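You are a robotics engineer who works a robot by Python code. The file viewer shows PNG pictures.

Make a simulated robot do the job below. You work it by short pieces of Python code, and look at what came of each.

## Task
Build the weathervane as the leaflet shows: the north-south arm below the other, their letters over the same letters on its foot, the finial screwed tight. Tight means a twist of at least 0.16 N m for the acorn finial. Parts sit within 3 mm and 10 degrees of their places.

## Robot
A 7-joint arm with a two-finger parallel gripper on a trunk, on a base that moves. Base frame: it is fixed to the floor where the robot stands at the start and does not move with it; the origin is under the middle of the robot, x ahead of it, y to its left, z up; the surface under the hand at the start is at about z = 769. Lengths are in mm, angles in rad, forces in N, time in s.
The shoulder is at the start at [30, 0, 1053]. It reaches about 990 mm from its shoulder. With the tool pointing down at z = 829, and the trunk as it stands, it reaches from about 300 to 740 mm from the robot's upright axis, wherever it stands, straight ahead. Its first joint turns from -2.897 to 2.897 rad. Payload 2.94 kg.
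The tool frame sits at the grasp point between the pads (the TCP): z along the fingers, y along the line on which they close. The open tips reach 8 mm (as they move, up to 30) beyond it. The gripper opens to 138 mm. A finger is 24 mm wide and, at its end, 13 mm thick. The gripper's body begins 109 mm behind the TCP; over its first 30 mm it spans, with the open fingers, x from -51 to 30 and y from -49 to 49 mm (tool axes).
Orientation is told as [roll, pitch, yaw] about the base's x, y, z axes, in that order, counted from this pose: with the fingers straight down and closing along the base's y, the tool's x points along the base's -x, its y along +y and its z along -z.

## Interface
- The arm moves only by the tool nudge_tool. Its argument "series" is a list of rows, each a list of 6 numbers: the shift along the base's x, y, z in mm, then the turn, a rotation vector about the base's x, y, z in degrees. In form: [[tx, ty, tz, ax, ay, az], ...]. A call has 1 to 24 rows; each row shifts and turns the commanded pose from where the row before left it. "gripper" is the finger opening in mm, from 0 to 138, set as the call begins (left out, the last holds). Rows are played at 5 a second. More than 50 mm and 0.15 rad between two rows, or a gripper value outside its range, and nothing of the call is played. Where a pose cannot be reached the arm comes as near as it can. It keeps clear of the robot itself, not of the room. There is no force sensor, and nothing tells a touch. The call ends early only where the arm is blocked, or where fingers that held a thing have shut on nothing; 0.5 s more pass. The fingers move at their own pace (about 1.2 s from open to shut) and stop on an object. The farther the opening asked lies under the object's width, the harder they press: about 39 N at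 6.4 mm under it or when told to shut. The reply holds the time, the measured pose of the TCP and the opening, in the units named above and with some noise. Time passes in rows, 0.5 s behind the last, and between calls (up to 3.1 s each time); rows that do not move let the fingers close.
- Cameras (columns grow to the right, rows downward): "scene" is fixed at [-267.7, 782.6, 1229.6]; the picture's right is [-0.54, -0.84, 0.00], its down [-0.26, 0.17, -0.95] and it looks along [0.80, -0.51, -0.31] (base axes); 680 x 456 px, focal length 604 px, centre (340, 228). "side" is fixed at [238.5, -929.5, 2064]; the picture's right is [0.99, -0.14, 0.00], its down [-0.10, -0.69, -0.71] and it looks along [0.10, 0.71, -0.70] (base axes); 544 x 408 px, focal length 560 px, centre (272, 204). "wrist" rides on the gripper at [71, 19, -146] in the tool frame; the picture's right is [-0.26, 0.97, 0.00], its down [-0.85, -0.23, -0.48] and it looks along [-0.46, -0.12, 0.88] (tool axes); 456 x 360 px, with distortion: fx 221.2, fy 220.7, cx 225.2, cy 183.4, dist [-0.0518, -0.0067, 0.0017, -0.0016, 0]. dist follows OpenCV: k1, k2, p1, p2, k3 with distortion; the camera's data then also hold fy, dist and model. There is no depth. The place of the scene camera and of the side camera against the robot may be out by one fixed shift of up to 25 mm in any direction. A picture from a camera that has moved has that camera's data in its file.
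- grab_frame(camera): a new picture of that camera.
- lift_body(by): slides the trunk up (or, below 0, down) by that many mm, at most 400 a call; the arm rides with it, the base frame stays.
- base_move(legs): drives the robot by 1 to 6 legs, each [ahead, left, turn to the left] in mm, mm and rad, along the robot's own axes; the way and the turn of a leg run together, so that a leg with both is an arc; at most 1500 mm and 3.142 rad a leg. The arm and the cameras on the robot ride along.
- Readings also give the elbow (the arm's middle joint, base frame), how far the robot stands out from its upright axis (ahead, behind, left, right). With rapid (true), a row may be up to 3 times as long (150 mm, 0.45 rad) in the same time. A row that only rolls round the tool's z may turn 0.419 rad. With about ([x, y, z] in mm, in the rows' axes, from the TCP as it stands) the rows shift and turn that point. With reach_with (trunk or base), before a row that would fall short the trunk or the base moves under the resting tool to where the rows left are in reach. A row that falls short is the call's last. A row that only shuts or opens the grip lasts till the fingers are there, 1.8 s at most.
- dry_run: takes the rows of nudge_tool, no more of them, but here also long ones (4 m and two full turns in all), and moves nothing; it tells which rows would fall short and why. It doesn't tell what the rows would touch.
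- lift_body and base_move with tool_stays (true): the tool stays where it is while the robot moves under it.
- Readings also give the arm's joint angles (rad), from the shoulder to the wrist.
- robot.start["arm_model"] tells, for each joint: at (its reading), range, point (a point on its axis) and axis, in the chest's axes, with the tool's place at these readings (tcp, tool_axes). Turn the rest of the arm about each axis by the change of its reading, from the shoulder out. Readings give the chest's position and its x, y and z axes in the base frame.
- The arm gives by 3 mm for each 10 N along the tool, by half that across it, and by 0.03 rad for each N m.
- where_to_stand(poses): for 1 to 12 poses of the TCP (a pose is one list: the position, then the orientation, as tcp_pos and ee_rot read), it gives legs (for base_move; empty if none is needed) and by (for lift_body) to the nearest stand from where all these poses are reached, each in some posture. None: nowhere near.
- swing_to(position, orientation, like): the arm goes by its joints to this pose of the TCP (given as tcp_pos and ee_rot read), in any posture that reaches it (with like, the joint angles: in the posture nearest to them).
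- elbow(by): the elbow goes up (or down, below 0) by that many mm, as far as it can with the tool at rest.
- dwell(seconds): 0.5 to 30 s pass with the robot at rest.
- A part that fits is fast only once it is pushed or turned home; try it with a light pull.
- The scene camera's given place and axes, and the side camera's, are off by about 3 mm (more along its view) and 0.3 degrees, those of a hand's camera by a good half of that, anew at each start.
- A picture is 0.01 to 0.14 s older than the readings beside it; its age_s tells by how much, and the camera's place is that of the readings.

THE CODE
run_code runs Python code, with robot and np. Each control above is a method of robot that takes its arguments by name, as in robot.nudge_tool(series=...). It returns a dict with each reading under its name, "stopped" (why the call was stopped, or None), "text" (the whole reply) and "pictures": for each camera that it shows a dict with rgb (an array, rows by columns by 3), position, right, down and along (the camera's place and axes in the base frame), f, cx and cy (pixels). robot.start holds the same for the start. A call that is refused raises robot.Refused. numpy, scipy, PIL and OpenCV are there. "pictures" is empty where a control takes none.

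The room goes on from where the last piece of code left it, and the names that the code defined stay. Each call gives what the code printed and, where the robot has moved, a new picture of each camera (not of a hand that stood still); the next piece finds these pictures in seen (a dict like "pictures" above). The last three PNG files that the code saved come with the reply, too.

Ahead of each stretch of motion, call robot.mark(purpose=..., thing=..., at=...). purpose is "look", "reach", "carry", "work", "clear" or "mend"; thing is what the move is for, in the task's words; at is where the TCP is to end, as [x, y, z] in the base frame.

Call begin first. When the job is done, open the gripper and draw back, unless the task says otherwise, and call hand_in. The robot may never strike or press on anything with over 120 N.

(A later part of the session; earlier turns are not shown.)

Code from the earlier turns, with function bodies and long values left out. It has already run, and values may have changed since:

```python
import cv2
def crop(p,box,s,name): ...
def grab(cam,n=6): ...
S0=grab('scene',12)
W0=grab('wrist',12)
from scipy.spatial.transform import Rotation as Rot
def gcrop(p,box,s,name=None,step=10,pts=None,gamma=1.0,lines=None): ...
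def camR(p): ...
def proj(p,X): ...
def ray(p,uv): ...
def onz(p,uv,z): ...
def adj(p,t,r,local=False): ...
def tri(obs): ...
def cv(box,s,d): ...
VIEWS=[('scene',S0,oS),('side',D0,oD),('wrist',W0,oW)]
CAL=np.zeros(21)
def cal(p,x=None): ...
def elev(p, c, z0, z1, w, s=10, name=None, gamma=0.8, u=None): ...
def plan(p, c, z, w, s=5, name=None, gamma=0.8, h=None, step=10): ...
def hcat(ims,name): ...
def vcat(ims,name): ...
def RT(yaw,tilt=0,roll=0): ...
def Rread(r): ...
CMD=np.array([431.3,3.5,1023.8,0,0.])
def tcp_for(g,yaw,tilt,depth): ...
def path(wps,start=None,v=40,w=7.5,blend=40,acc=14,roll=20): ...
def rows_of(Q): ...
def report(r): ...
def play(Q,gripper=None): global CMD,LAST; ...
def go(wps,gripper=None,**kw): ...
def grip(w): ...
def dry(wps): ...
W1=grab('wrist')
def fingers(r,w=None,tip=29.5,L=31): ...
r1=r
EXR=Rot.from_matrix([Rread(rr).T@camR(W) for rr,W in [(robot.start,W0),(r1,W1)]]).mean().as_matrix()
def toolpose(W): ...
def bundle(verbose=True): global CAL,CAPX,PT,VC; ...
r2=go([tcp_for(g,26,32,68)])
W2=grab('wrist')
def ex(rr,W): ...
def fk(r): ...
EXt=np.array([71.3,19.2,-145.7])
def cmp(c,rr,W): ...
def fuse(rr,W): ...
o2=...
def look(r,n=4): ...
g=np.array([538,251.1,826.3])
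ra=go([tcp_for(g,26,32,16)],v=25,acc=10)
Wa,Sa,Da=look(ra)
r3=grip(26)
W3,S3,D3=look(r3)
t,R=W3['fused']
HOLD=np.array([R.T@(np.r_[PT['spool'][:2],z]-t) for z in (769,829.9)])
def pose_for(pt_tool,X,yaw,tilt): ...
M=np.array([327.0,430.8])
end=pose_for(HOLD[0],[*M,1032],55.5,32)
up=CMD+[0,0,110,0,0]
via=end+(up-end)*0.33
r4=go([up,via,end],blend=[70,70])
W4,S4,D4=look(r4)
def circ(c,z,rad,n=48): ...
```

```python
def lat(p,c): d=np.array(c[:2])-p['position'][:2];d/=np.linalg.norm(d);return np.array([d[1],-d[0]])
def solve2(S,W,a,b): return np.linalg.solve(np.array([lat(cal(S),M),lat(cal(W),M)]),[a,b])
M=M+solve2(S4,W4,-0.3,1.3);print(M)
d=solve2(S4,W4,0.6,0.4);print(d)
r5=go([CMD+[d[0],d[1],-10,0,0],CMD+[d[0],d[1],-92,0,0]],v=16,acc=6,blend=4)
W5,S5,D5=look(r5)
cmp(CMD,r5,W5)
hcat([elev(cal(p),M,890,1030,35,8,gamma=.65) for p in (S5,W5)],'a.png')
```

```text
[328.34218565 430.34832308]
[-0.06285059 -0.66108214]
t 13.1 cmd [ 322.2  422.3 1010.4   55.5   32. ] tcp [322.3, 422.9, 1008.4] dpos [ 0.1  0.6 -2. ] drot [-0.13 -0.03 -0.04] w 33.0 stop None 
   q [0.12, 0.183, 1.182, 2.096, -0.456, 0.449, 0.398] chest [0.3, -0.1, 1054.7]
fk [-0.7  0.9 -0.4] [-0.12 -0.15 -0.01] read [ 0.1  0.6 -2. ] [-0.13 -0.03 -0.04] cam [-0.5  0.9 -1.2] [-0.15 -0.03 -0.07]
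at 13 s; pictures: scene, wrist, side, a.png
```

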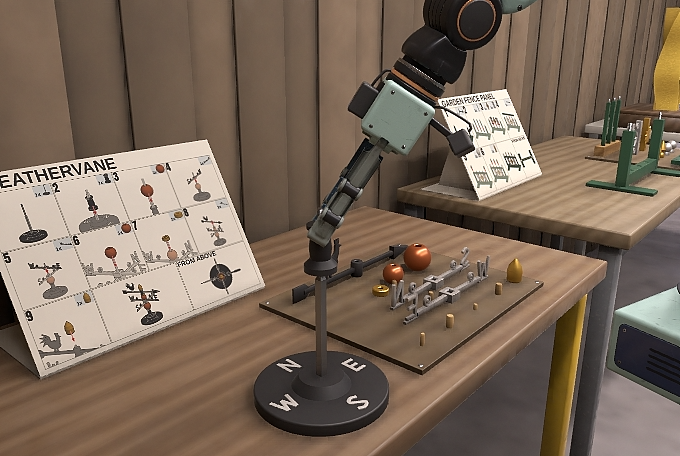

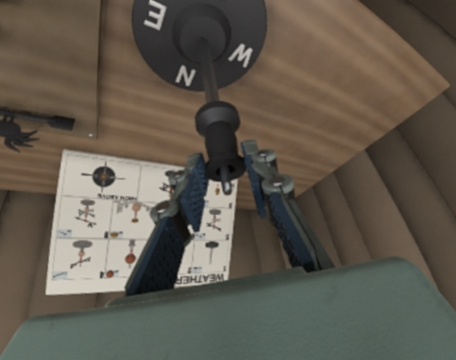

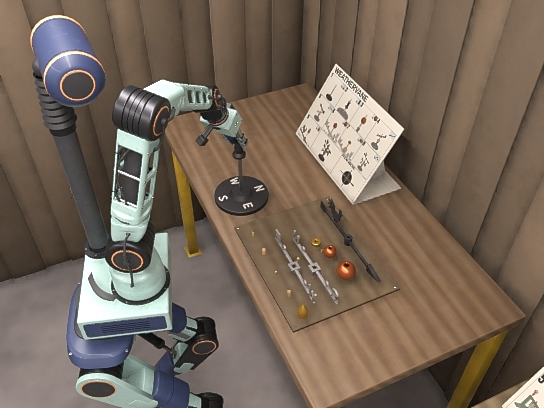

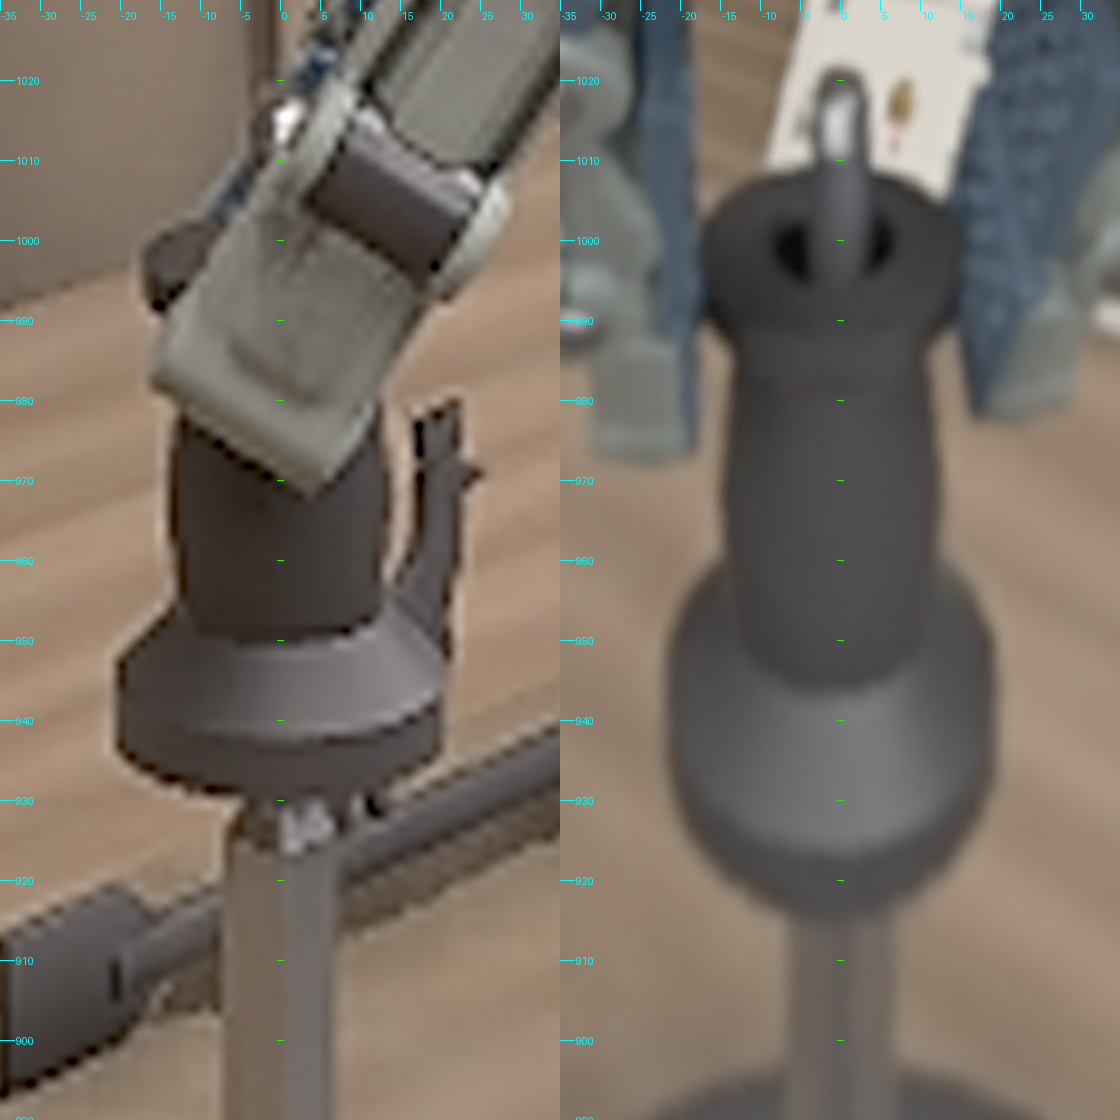

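```python
d=solve2(S5,W5,0.05,1.05);print(d)
r6=go([CMD+[d[0],d[1],-4,0,0],CMD+[d[0],d[1],-20,0,0]],v=6,acc=4,blend=2)
W6,S6,D6=look(r6)
cmp(CMD,r6,W6)
hcat([elev(cal(p),M,890,1030,35,8,gamma=.65) for p in (S6,W6)],'a.png')
```

```text
[ 0.88674976 -0.58692861]
t 14.4 cmd [323.1 421.7 990.4  55.5  32. ] tcp [321.2, 422.2, 990.3] dpos [-1.9  0.5 -0.1] drot [ 0.04 -0.09 -0.13] w 33.0 stop None 
   q [0.04, 0.208, 1.098, 2.128, -0.538, 0.398, 0.473] chest [0.2, -0.1, 1054.7]
fk [-0.7  0.1  0.6] [ 0.1  -0.07 -0.1 ] read [-1.9  0.5 -0.1] [ 0.04 -0.09 -0.13] cam [-1.4  0.5 -0. ] [ 0.04 -0.07 -0.13]
at 14 s; pictures: scene, wrist, side, a.png
```

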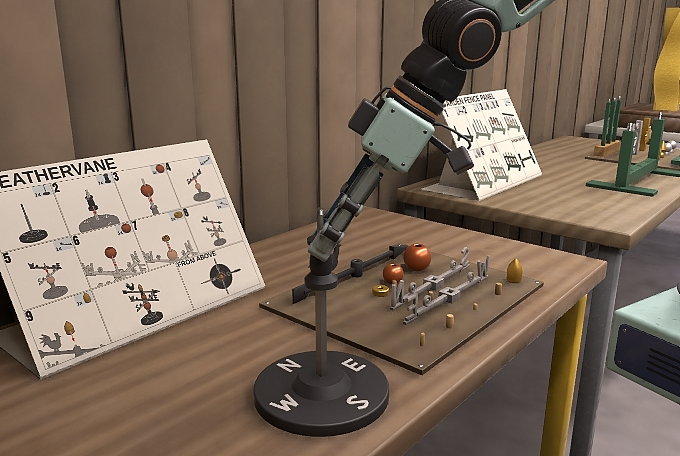

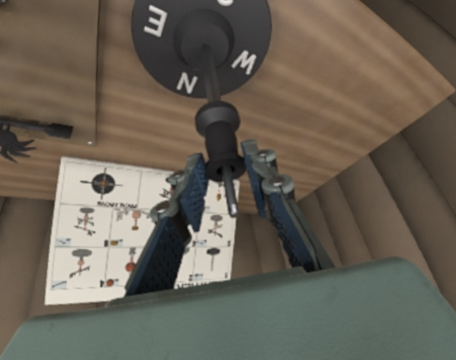

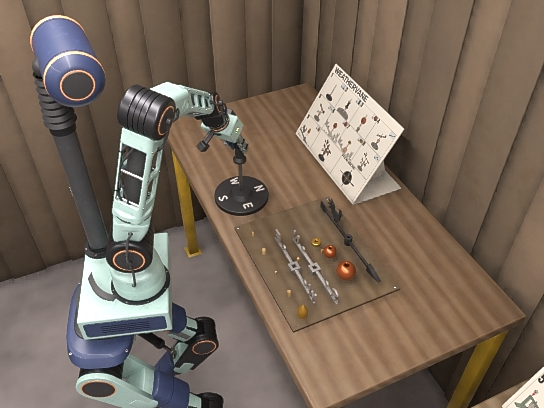

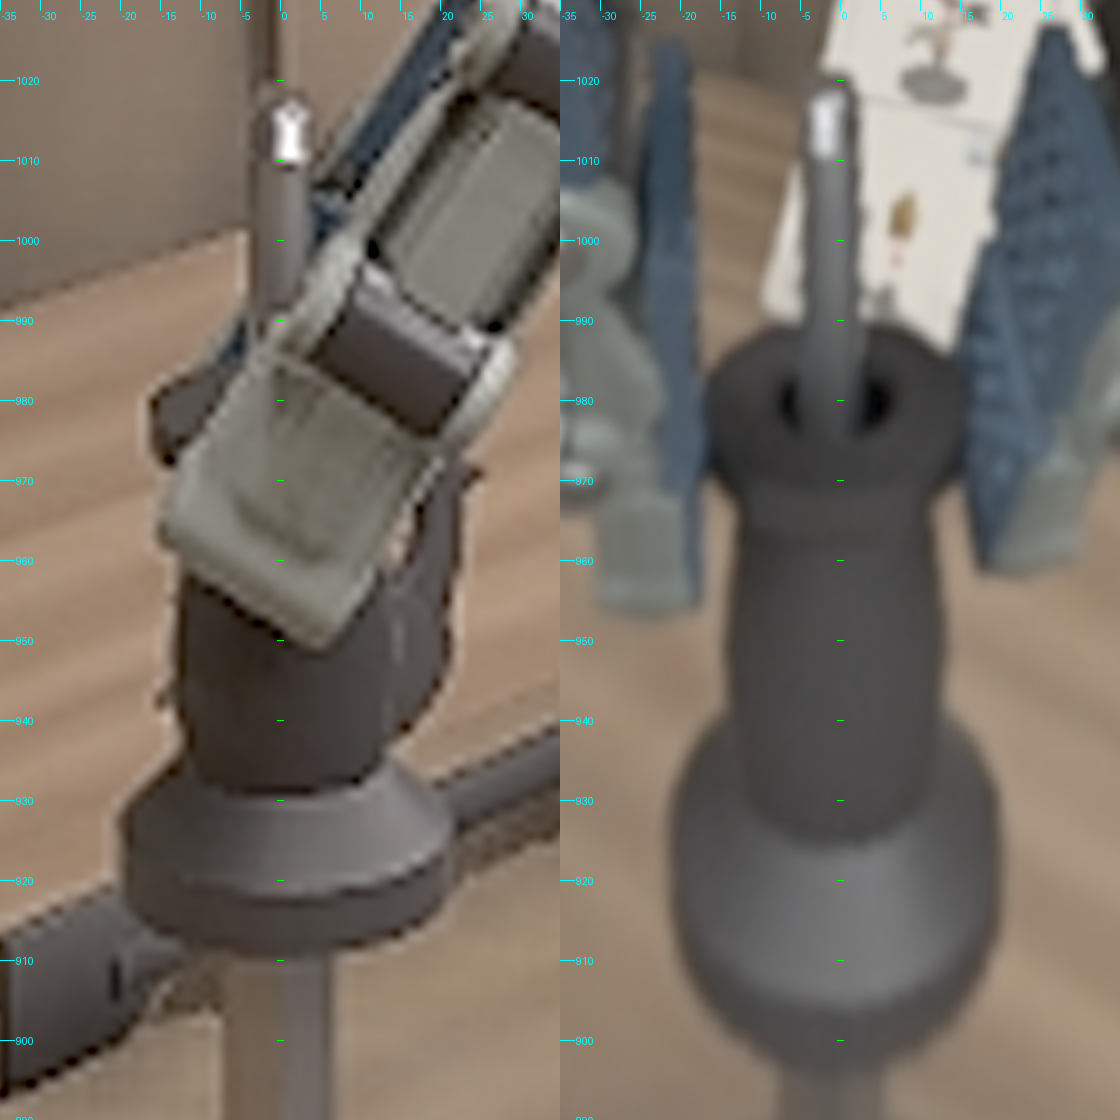

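```python
def letters(S):
    im=S['rgb'].mean(2);out=[]
    for (u,v) in [(289,365),(353.7,365),(358,402),(285,403)]:
        y0,x0=int(v)-11,int(u)-18
        a=im[y0:y0+23,x0:x0+37];lo=np.median(a);hi=np.percentile(a,95)
        m=cv2.dilate((a>lo+.75*(hi-lo)).astype(np.uint8),np.ones((3,3)))
        w=np.clip((a-lo)/(hi-lo)-.15,0,1)*m;Y,X=np.mgrid[:23,:37]
        out.append([x0+.5+(w*X).sum()/w.sum(),y0+.5+(w*Y).sum()/w.sum()])
    return onz(cal(S),out,777.8)[:,:2]
def foot(S):
    L=letters(S);n=L[0]-L[2];e=L[3]-L[1]
    print('foot centre',L.mean(0).round(2),'north',np.degrees([np.arctan2(n[1],n[0]),np.arctan2(e[1],e[0])-np.pi/2]).round(2))
foot(S0);foot(S6)
d=solve2(S5,W5,-0.6,-0.2)
r7=go([CMD+[d[0],d[1],-8,0,0],CMD+[d[0],d[1],-129,0,0]],v=16,acc=5,blend=2)
W7,S7,D7=look(r7)
cmp(CMD,r7,W7);foot(S7)
hcat([elev(cal(p),M,750,880,40,7,gamma=.6) for p in (S0,S7,W7)],'a.png')
```

```text
foot centre [326.52 431.15] north [14.22 14.3 ]
foot centre [326.47 431.21] north [14.24 14.26]
t 16.9 cmd [323.3 422.3 861.4  55.5  32. ] tcp [323.8, 423.1, 861.2] dpos [ 0.5  0.8 -0.2] drot [-0.19  0.19  0.16] w 33.0 stop None 
   q [-1.121, 0.38, -0.178, 2.232, -1.286, -0.068, 1.307] chest [-0.1, -0.3, 1054.0]
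fk [-0.7  0.3 -0.1] [-0.23  0.23  0.16] read [ 0.5  0.8 -0.2] [-0.19  0.19  0.16] cam [-0.1  0.4 -0.3] [-0.22  0.2   0.11]
foot centre [326.66 431.19] north [14.19 14.5 ]
at 17 s; pictures: scene, wrist, side, a.png
```

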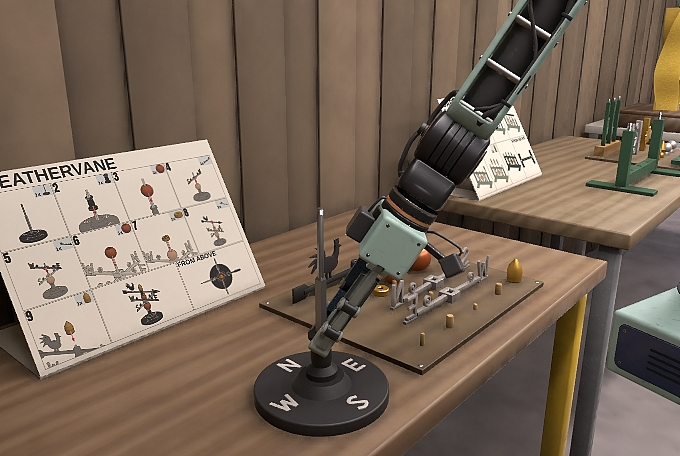

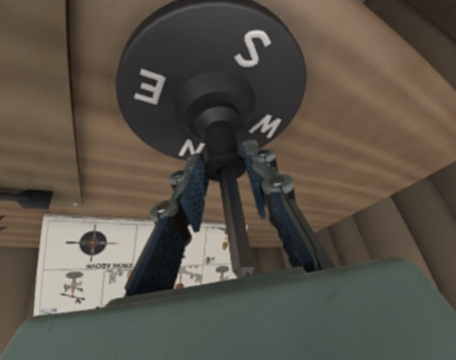

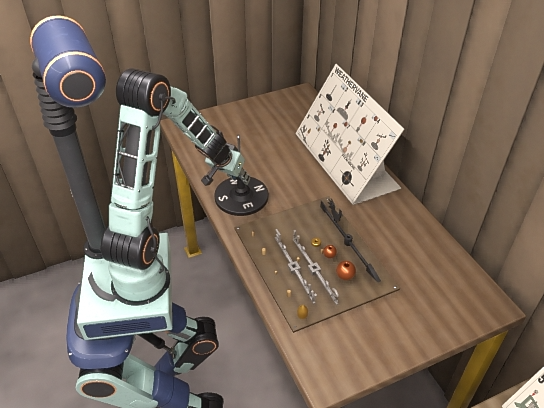

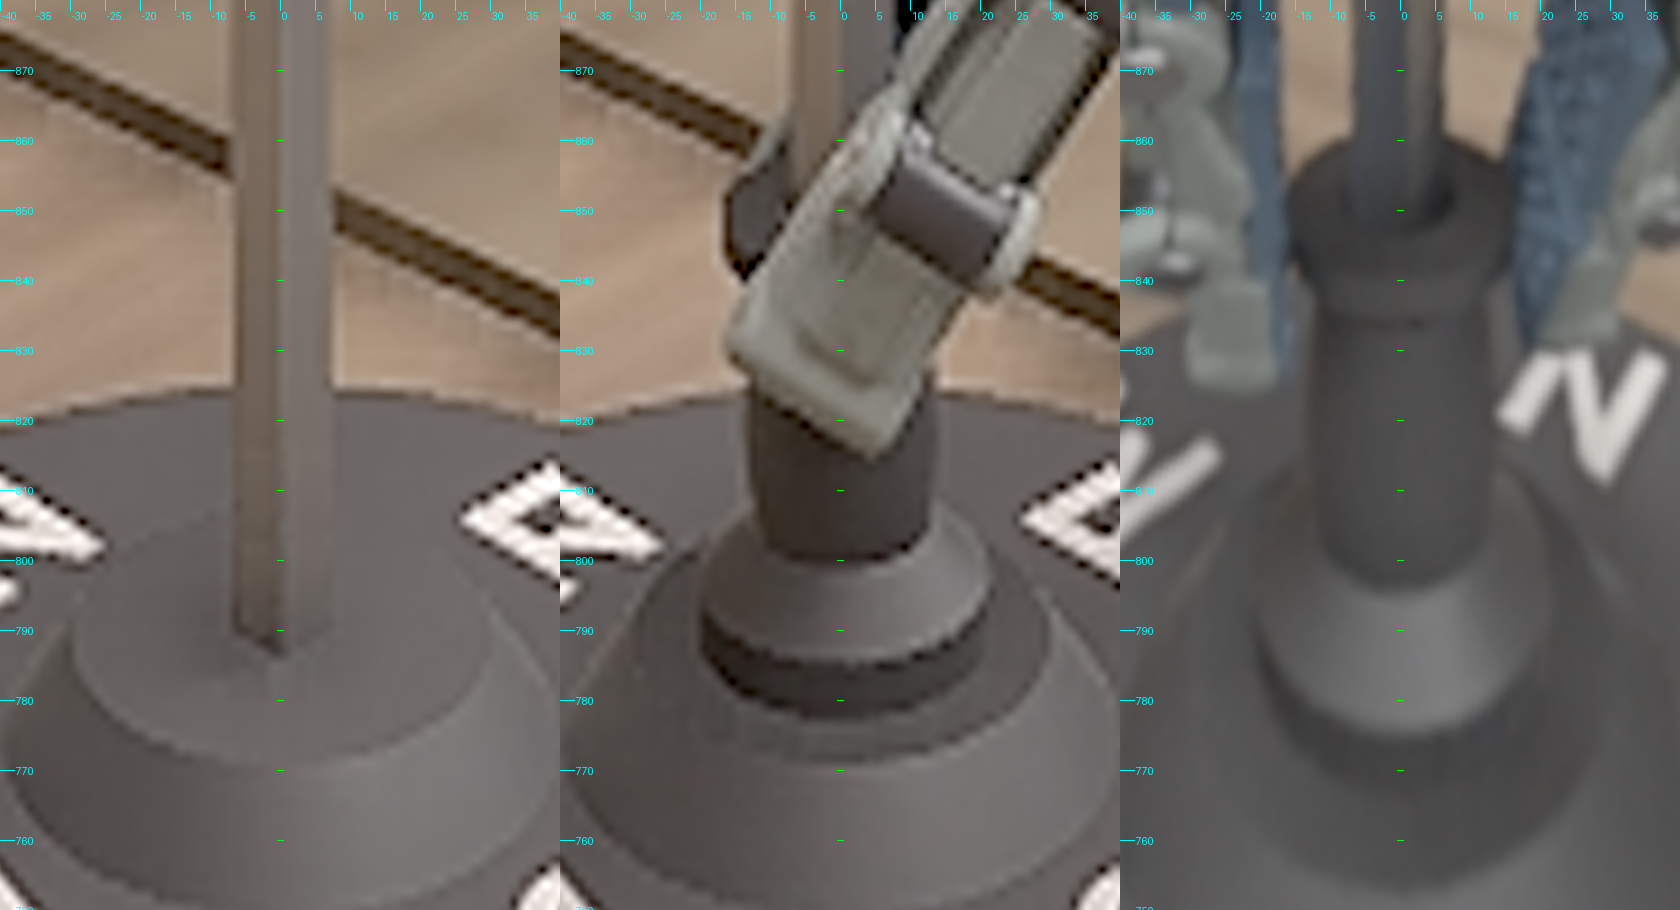

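```python
def release_go(wps,w,**kw):
    Q=path(wps,**kw); return play(np.vstack([Q[:1],Q]),w)
gb=PT['big']+[0.4,-0.3,0.5]
pre=tcp_for(gb,6,30,78)
back=CMD+np.r_[-RT(55.5,32)[:,2]*95,0,0]
print(back,pre)
dry([back,pre,tcp_for(gb,6,30,16)])
robot.mark(purpose='clear',thing='black spool spacer',at=back[:3].tolist())
grip(74)
robot.mark(purpose='reach',thing='big copper ball',at=tcp_for(gb,6,30,16)[:3].tolist())
via=(back+pre)/2+[25,10,25,0,0]
r8=go([back,via,pre],blend=[45,100],v=45)
W8,S8,D8=look(r8);foot(S8)
gcrop(W8,(0,0,456,300),4,'a.png',pts=proj(cal(W8),list(PT.values())),step=20)
```

```text
[294.80612027 380.77754434 941.94509145  55.5         32.        ] [552.40060488  44.86803375 863.47341619   6.          30.        ]
every row is in reach
t 17.7 cmd [323.3 422.3 861.4  55.5  32. ] tcp [323.6, 421.6, 858.7] dpos [ 0.3 -0.7 -2.7] drot [0.18 0.11 0.08] w 73.6 stop None 
   q [-1.183, 0.387, -0.253, 2.238, -1.218, -0.101, 1.251] chest [0.2, -0.2, 1053.9]
t 21.2 cmd [552.4  44.9 863.5   6.   30. ] tcp [549.8, 43.9, 861.9] dpos [-2.6 -1.  -1.6] drot [ 0.05  0.04 -0.01] w 73.6 stop None 
   q [0.035, 0.393, 0.126, 2.182, -0.557, 0.052, 0.513] chest [0.3, -0.3, 1054.2]
foot centre [326.5 431.2] north [14.25 14.29]
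at 21 s; pictures: scene, wrist, side, a.png
```

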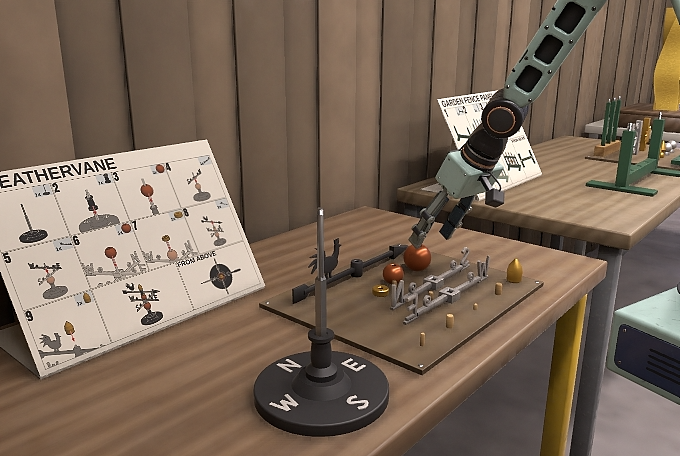

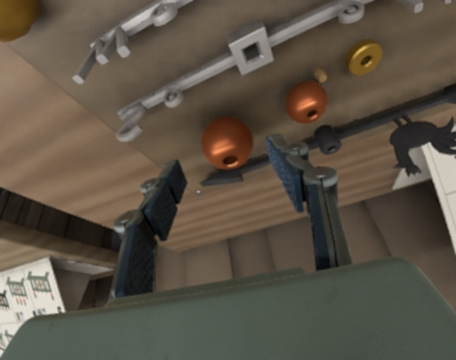

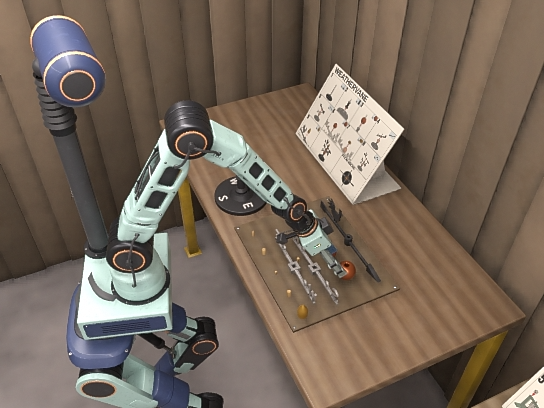

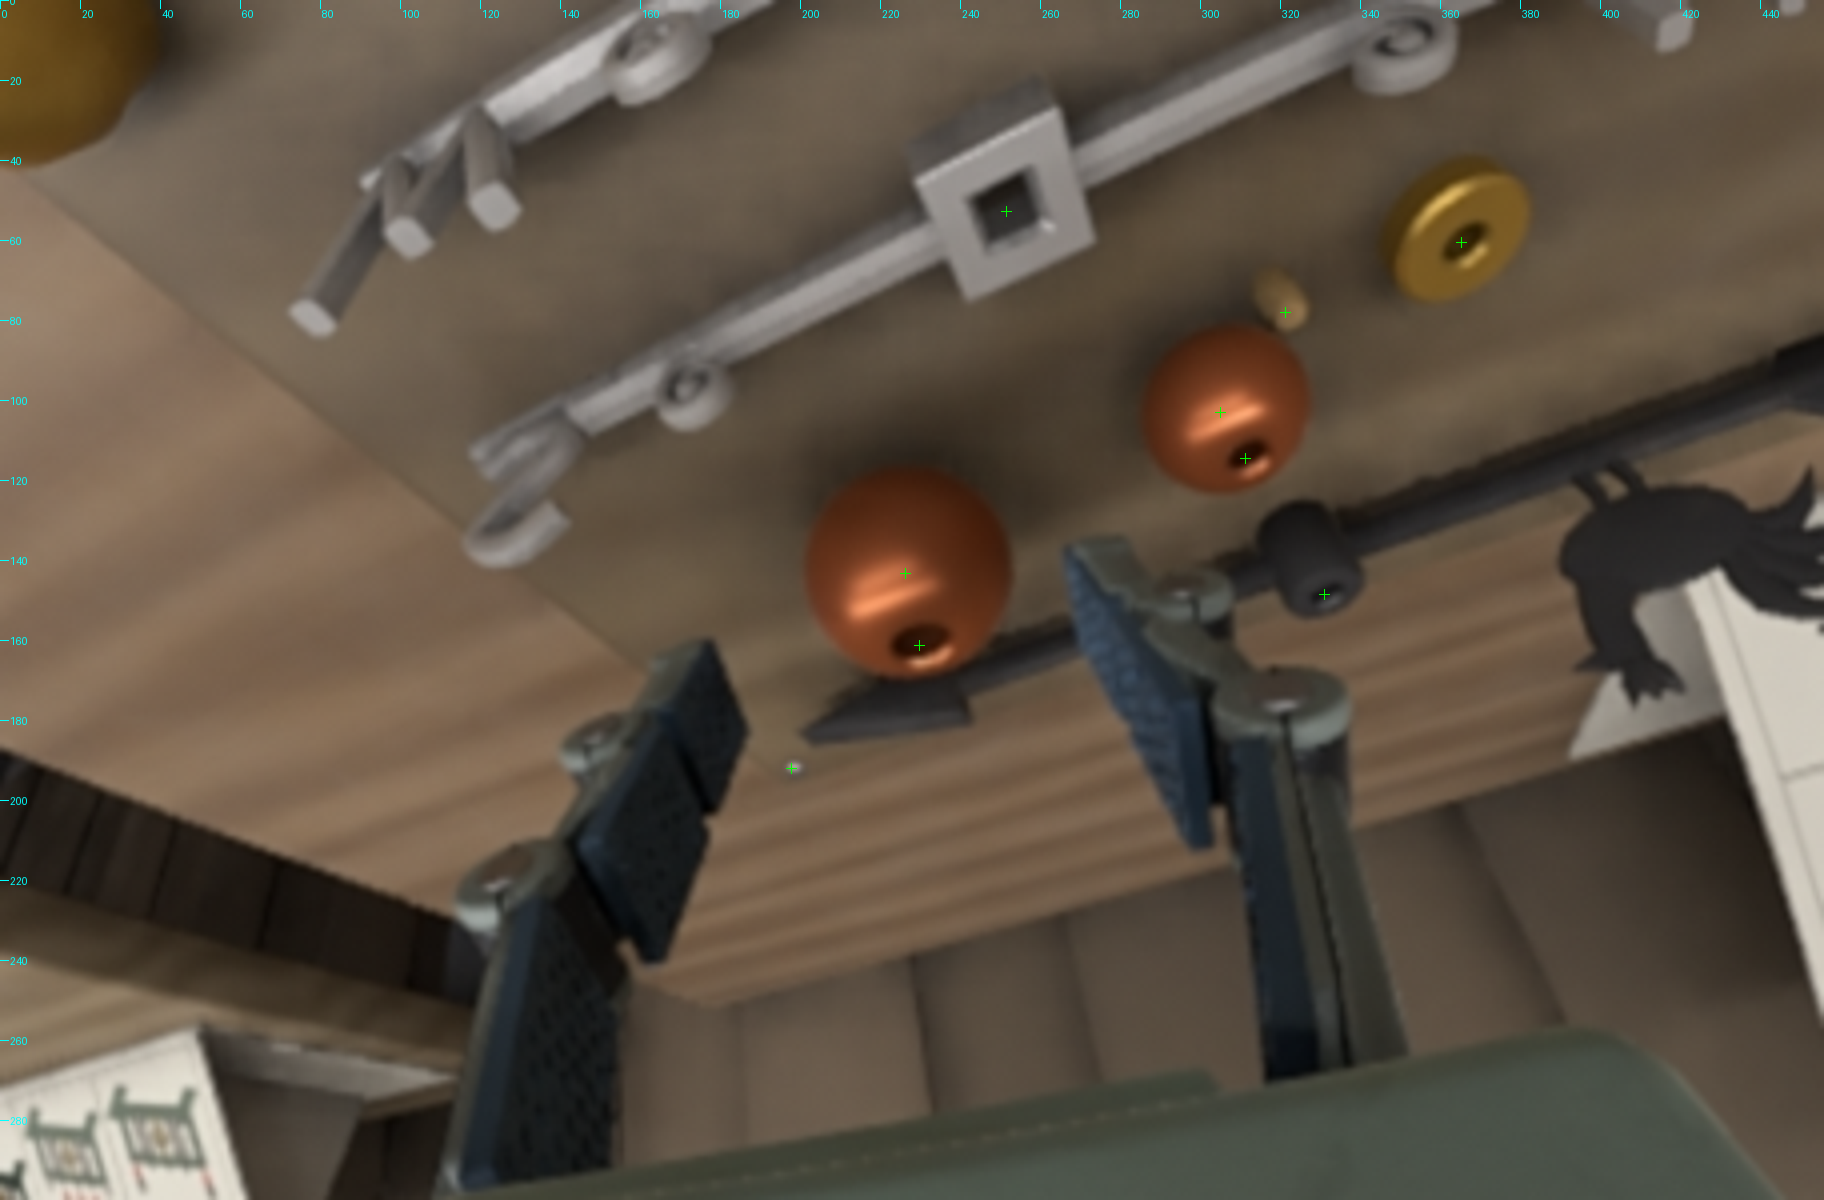

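```python
o8=cv((0,0),4,dict(ns=(1009,209),collar=(1465,243),pF=(1290,314),smallh=(1249,459),bigh=(922,646),arrow=(1327,595),s3=(793,768),small=(1225,410),big=(908,573)))
VIEWS.append(('wrist',W8,o8));bundle(False);print(CAL.round(2));print({k:PT[k].round(1) for k in ['big','bigh','ns','ew','small','collar','arrow','fin','msh']})
cmp(CMD,r8,W8)
gb=PT['big']+[1.0,0.5,0.8]
ra=go([tcp_for(gb,6,30,16)],v=25,acc=10)
Wa,Sa,Da=look(ra)
r9=grip(46)
W9,S9,D9=look(r9)
hcat([gcrop(Wa,(170,110,280,220),7,gamma=.7),gcrop(W9,(170,110,280,220),7,gamma=.7)],'a.png')
hcat([gcrop(Sa,(385,210,465,290),9,gamma=.7),gcrop(S9,(385,210,465,290),9,gamma=.7)],'b.png')
```

```text
[-3.24  3.94 -9.43 -1.68  1.73 -0.36  0.2   0.04 -0.23  1.4  -1.39 -0.37  0.02  0.03 -0.18  0.41  2.29 -0.69  0.03 -0.09 -0.05]
{'big': array([590.6,  49.5, 795.7]), 'bigh': array([590.7,  49.7, 820.1]), 'ns': array([505.1,  80.7, 786.7]), 'ew': array([447.5,  93.9, 786.3]), 'small': array([561.9, 131.6, 788.4]), 'collar': array([530.8, 183.1, 782.2]), 'arrow': array([627.4, 170.5, 800. ]), 'fin': array([444.1, -67.8, 815.8]), 'msh': array([328. , 430.1, 926.7])}
fk [-1.6 -0.9 -1.1] [ 0.15 -0.08  0.04] read [-2.6 -1.  -1.6] [ 0.05  0.04 -0.01] cam [-2.  -1.  -1.5] [ 0.11 -0.   -0.02]
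t 22.7 cmd [583.6  49.2 810.4   6.   30. ] tcp [585.0, 49.2, 810.3] dpos [ 1.4  0.  -0.1] drot [-0.04 -0.09 -0.01] w 73.6 stop None 
   q [-0.099, 0.572, -0.019, 2.077, -0.543, -0.04, 0.529] chest [0.1, -0.2, 1054.2]
t 23.4 cmd [583.6  49.2 810.4   6.   30. ] tcp [585.0, 49.3, 810.4] dpos [1.4 0.1 0. ] drot [-0.04 -0.09 -0.01] w 55.6 stop None 
   q [-0.101, 0.572, -0.021, 2.077, -0.541, -0.04, 0.529] chest [0.2, -0.2, 1054.2]
at 23 s; pictures: scene, wrist, side, a.png, b.png
```

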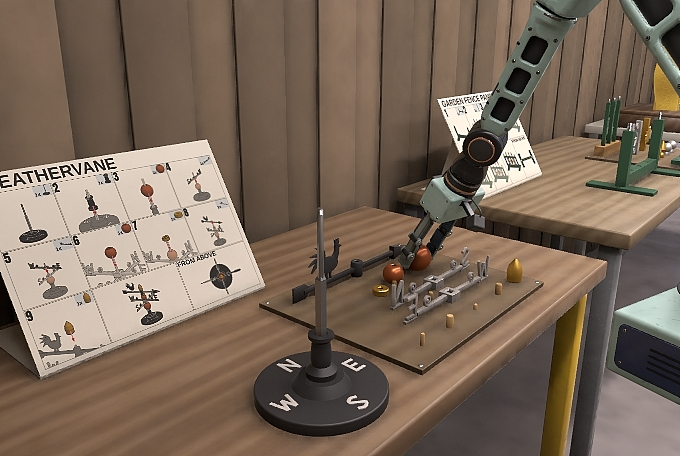

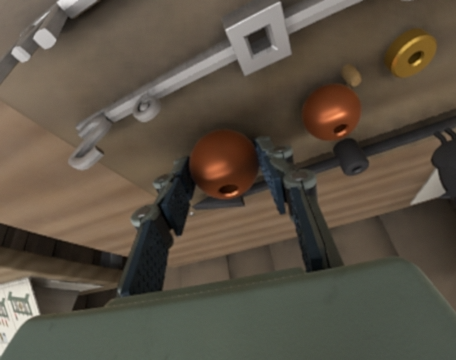

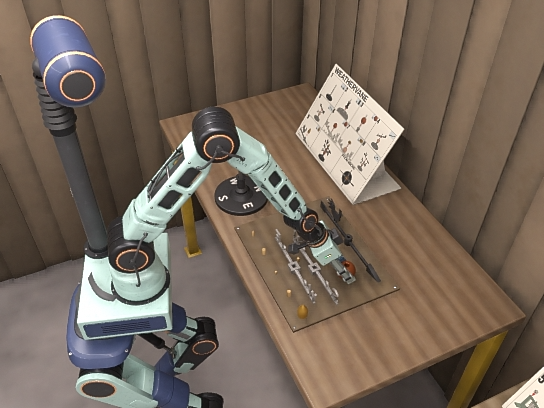

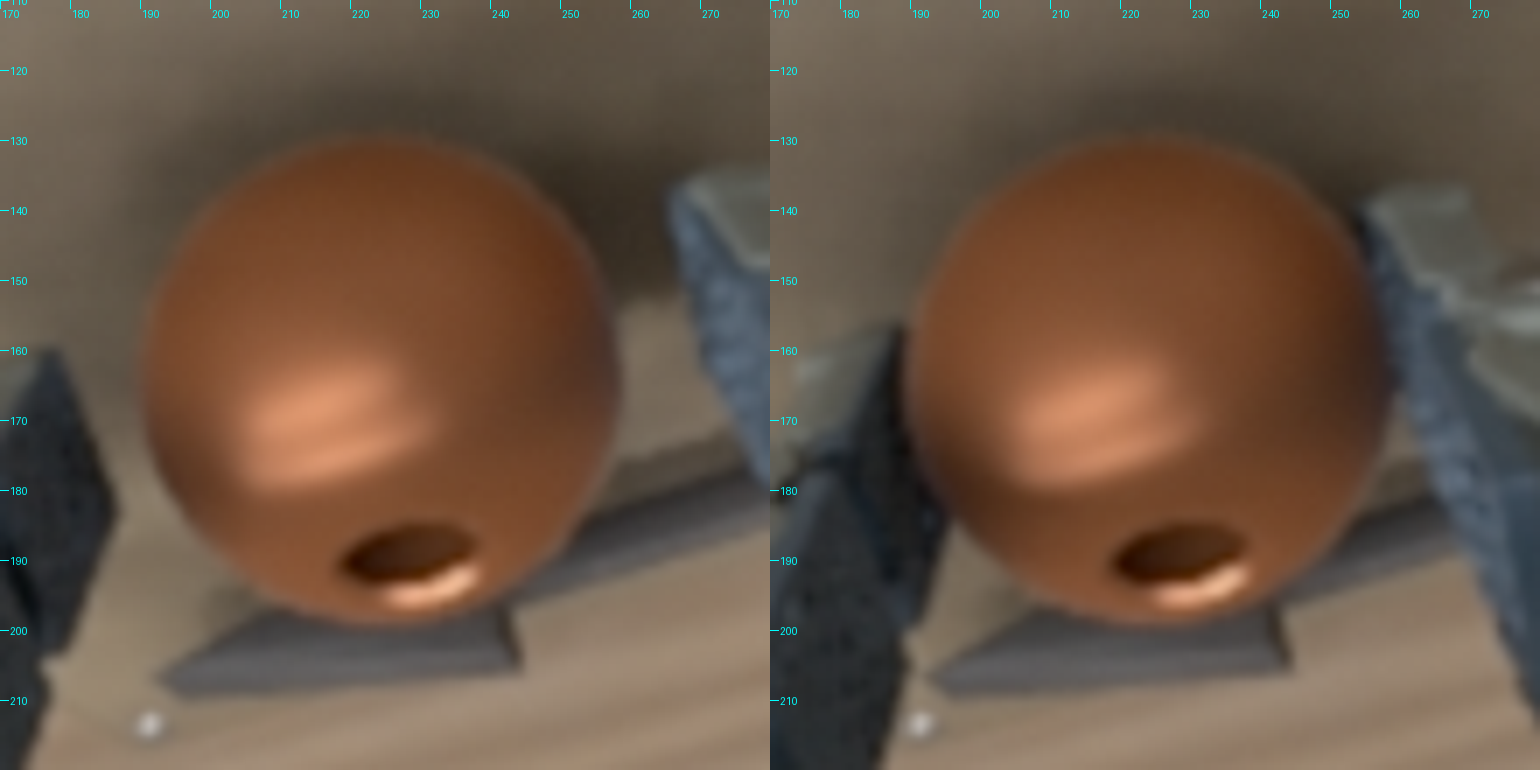

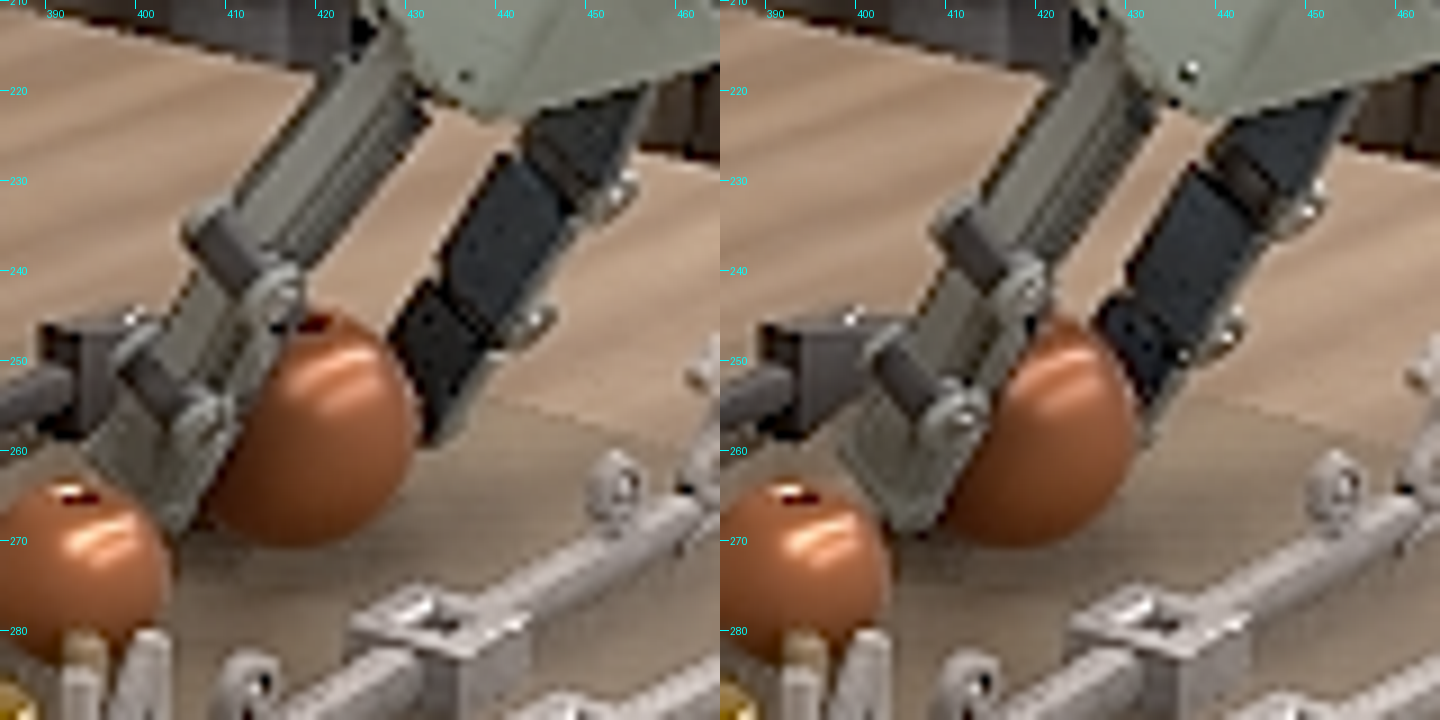

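```python
t,R=W9['fused']
HB=R.T@(PT['big']-t);print(HB.round(1))
M=np.array([327.9,430.6])
end=pose_for(HB,[*M,1057],55.5,30)
robot.mark(purpose='carry',thing='big copper ball',at=pose_for(HB,[*M,877],55.5,30)[:3].tolist())
up=CMD+[0,0,95,0,0]
v1=np.array([545,225,1030,24,30]);v2=np.array([425,365,end[2]+6,43,30])
r10=go([up,v1,v2,end],blend=[55,90,70],v=45)
W10,S10,D10=look(r10)
cmp(CMD,r10,W10)
hcat([elev(cal(p),M,970,1100,40,8,gamma=.7) for p in (S10,W10)],'a.png')
```

```text
[ 1.9 -0.3 16.1]
t 27.4 cmd [ 324.   425.5 1071.8   55.5   30. ] tcp [323.7, 427.5, 1070.8] dpos [-0.3  2.  -1. ] drot [-0.21 -0.04 -0.24] w 55.6 stop None 
   q [-0.04, 0.061, 0.967, 1.936, -0.108, 0.653, 0.094] chest [0.3, -0.1, 1054.0]
fk [-1.   1.5 -0.4] [-0.26 -0.01 -0.12] read [-0.3  2.  -1. ] [-0.21 -0.04 -0.24] cam [-1.   1.9 -0.9] [-0.24  0.04 -0.19]
at 27 s; pictures: scene, wrist, side, a.png
```

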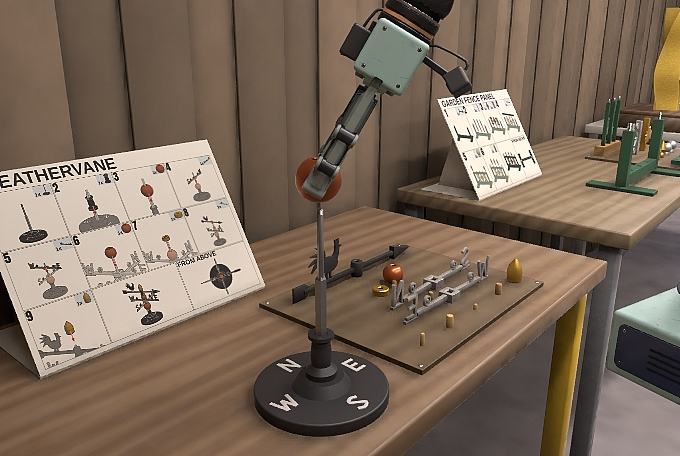

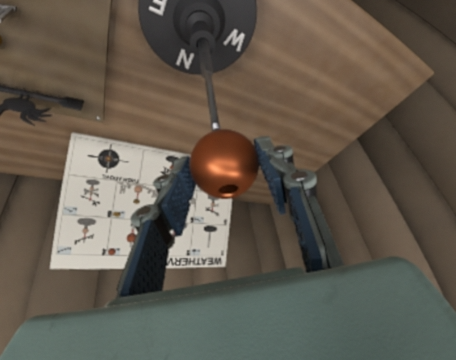

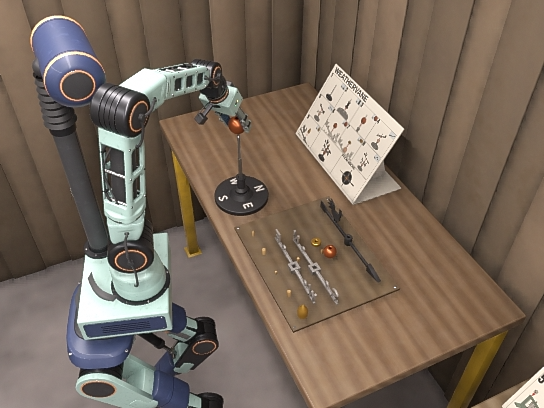

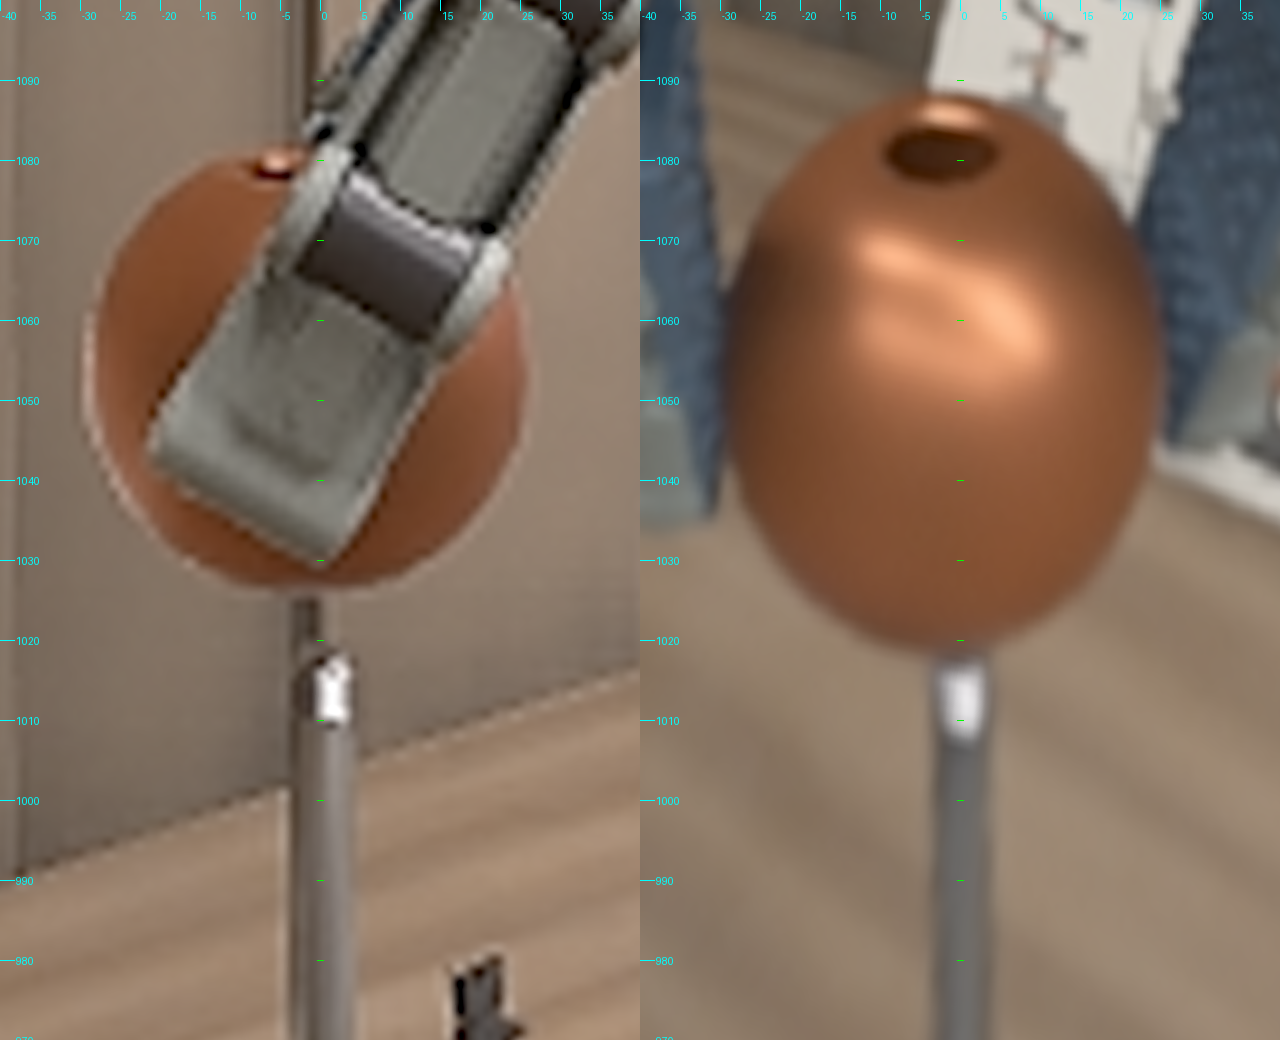

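```python
d=solve2(S10,W10,2.0,2.3)-np.array([0.3,-0.8]);print(d)
r11=go([CMD+[d[0],d[1],-6,0,0],CMD+[d[0],d[1],-91,0,0]],v=17,acc=6,blend=3)
W11,S11,D11=look(r11)
cmp(CMD,r11,W11);foot(S11)
hcat([elev(cal(p),M,900,1030,40,8,gamma=.7) for p in (S11,W11)],'a.png')
```

```text
[ 0.31405998 -1.89360319]
t 29.4 cmd [324.3 423.6 980.8  55.5  30. ] tcp [324.4, 423.1, 979.8] dpos [ 0.1 -0.5 -1. ] drot [-0.12  0.08  0.25] w 55.6 stop None 
   q [-0.155, 0.211, 0.883, 2.101, -0.435, 0.41, 0.368] chest [0.3, -0.1, 1054.9]
fk [ 1.2 -1.1 -0.9] [-0.08 -0.02  0.2 ] read [ 0.1 -0.5 -1. ] [-0.12  0.08  0.25] cam [ 0.8 -0.9 -1.7] [-0.11  0.03  0.18]
foot centre [326.95 430.77] north [14.23 14.33]
at 29 s; pictures: scene, wrist, side, a.png
```

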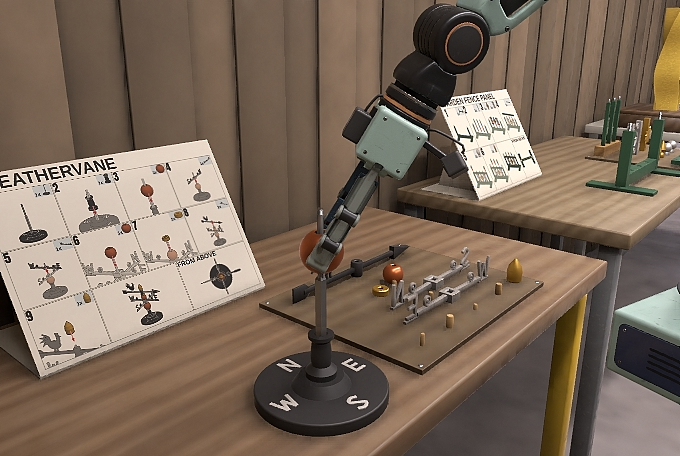

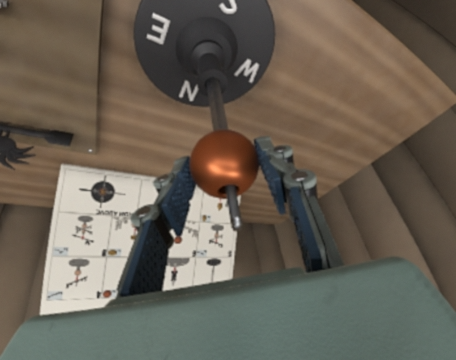

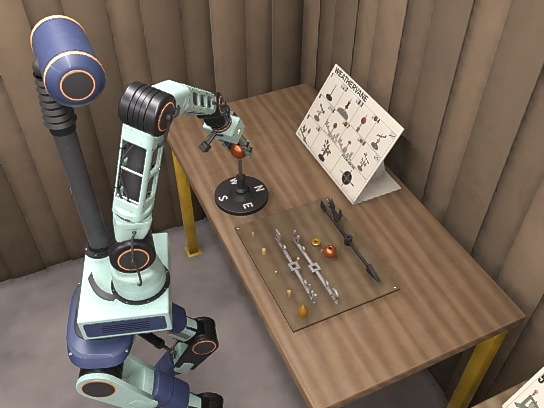

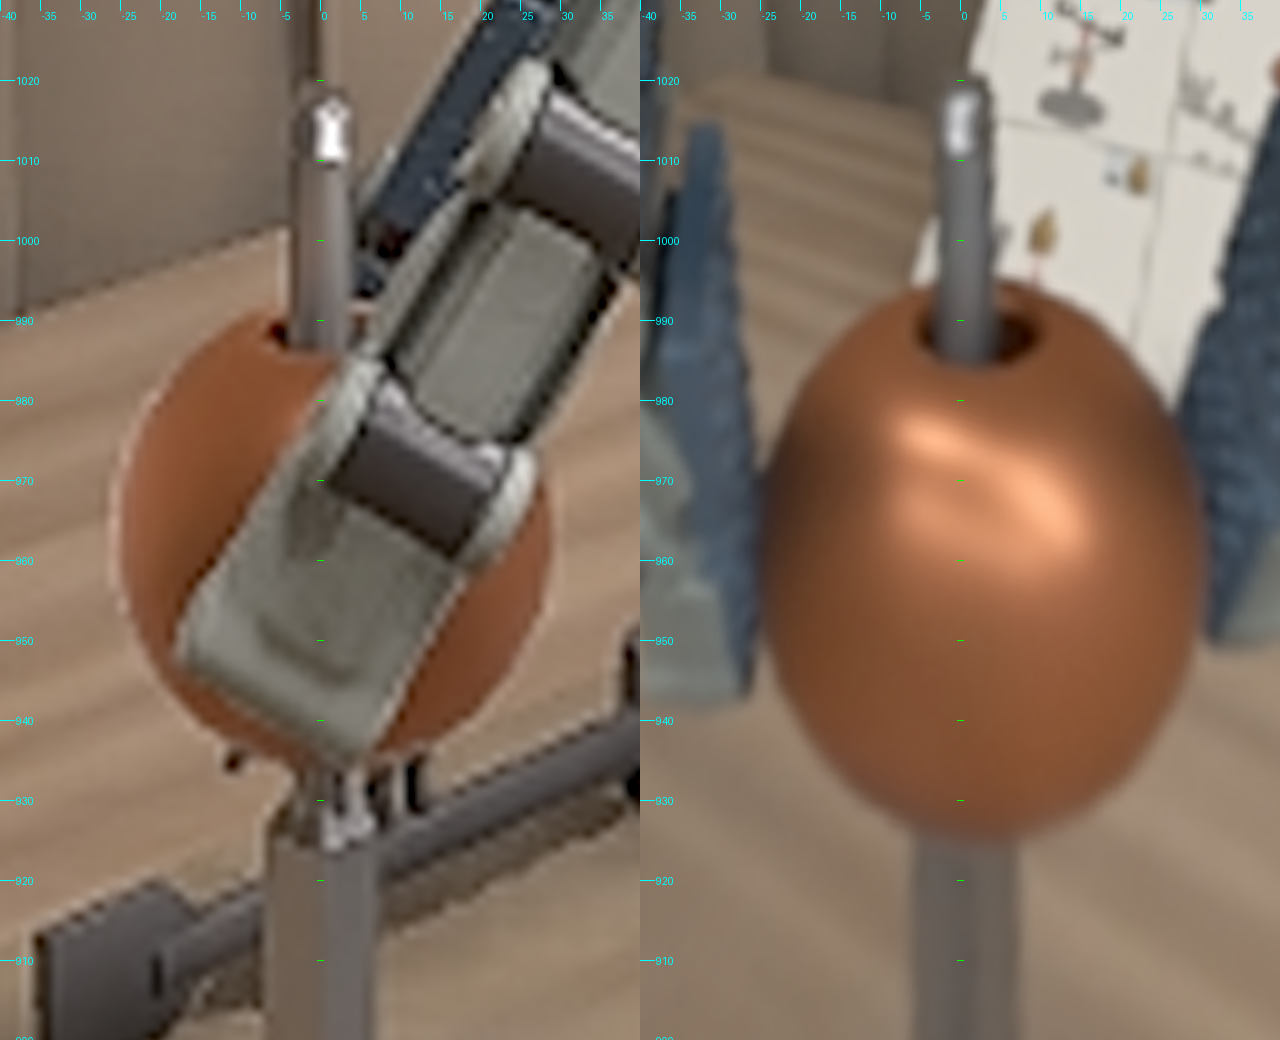

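```python
d=solve2(S11,W11,-1.3,-1.75)+np.array([0.3,-0.35]);print(d)
r12=go([CMD+[d[0],d[1],-4,0,0],CMD+[d[0],d[1],-20,0,0]],v=6,acc=4,blend=2)
W12,S12,D12=look(r12);cmp(CMD,r12,W12);foot(S12)
e=W12['fused'][0]-CMD[:3]
ims=[elev(cal(p),M,900,1030,40,6,gamma=.7) for p in (S12,W12)]
def slip(A,B,box):
    a=A['rgb'][box[1]:box[3],box[0]:box[2]];b=B['rgb'][box[1]-6:box[3]+6,box[0]-6:box[2]+6]
    m=cv2.matchTemplate(b.astype(np.float32),a.astype(np.float32),cv2.TM_CCOEFF_NORMED);_,mx,_,loc=cv2.minMaxLoc(m);return np.array(loc)-6,mx
sl=slip(W11,W12,(195,130,255,182));print(e,sl)
if e[2]<1.5 and np.abs(sl[0]).max()<=1:
    r13=go([np.r_[CMD[:2],892.3,CMD[3:]]],v=14,acc=5)
    W13,S13,D13=look(r13);cmp(CMD,r13,W13);foot(S13)
    ims+=[elev(cal(p),M,800,930,40,6,gamma=.7) for p in (S13,W13)]
hcat(ims,'a.png')
```

```text
[-0.35843907  1.55528178]
t 30.8 cmd [323.9 425.2 960.8  55.5  30. ] tcp [324.7, 425.4, 958.9] dpos [ 0.8  0.2 -1.9] drot [-0.12  0.08  0.25] w 55.6 stop None 
   q [-0.239, 0.248, 0.805, 2.121, -0.531, 0.365, 0.461] chest [0.4, 0.0, 1054.9]
fk [ 0.6 -0.3 -1.8] [-0.18  0.12  0.23] read [ 0.8  0.2 -1.9] [-0.12  0.08  0.25] cam [ 0.7  0.1 -2.1] [-0.17  0.11  0.22]
foot centre [326.93 430.76] north [14.21 14.3 ]
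[ 0.67027456  0.06532395 -2.09469745] (array([0, 0]), 0.9947312474250793)
t 32.6 cmd [323.9 425.2 892.3  55.5  30. ] tcp [324.1, 425.5, 891.0] dpos [ 0.2  0.3 -1.3] drot [-0.12  0.08  0.19] w 55.6 stop None 
   q [-0.567, 0.342, 0.45, 2.182, -0.846, 0.183, 0.782] chest [0.3, 0.0, 1054.8]
fk [-0.4  0.8  0.2] [-0.07  0.06  0.29] read [ 0.2  0.3 -1.3] [-0.12  0.08  0.19] cam [-0.2  0.2 -0.6] [-0.11  0.1   0.21]
foot centre [327.19 430.81] north [14.21 14.62]
at 33 s; pictures: scene, wrist, side, a.png
```

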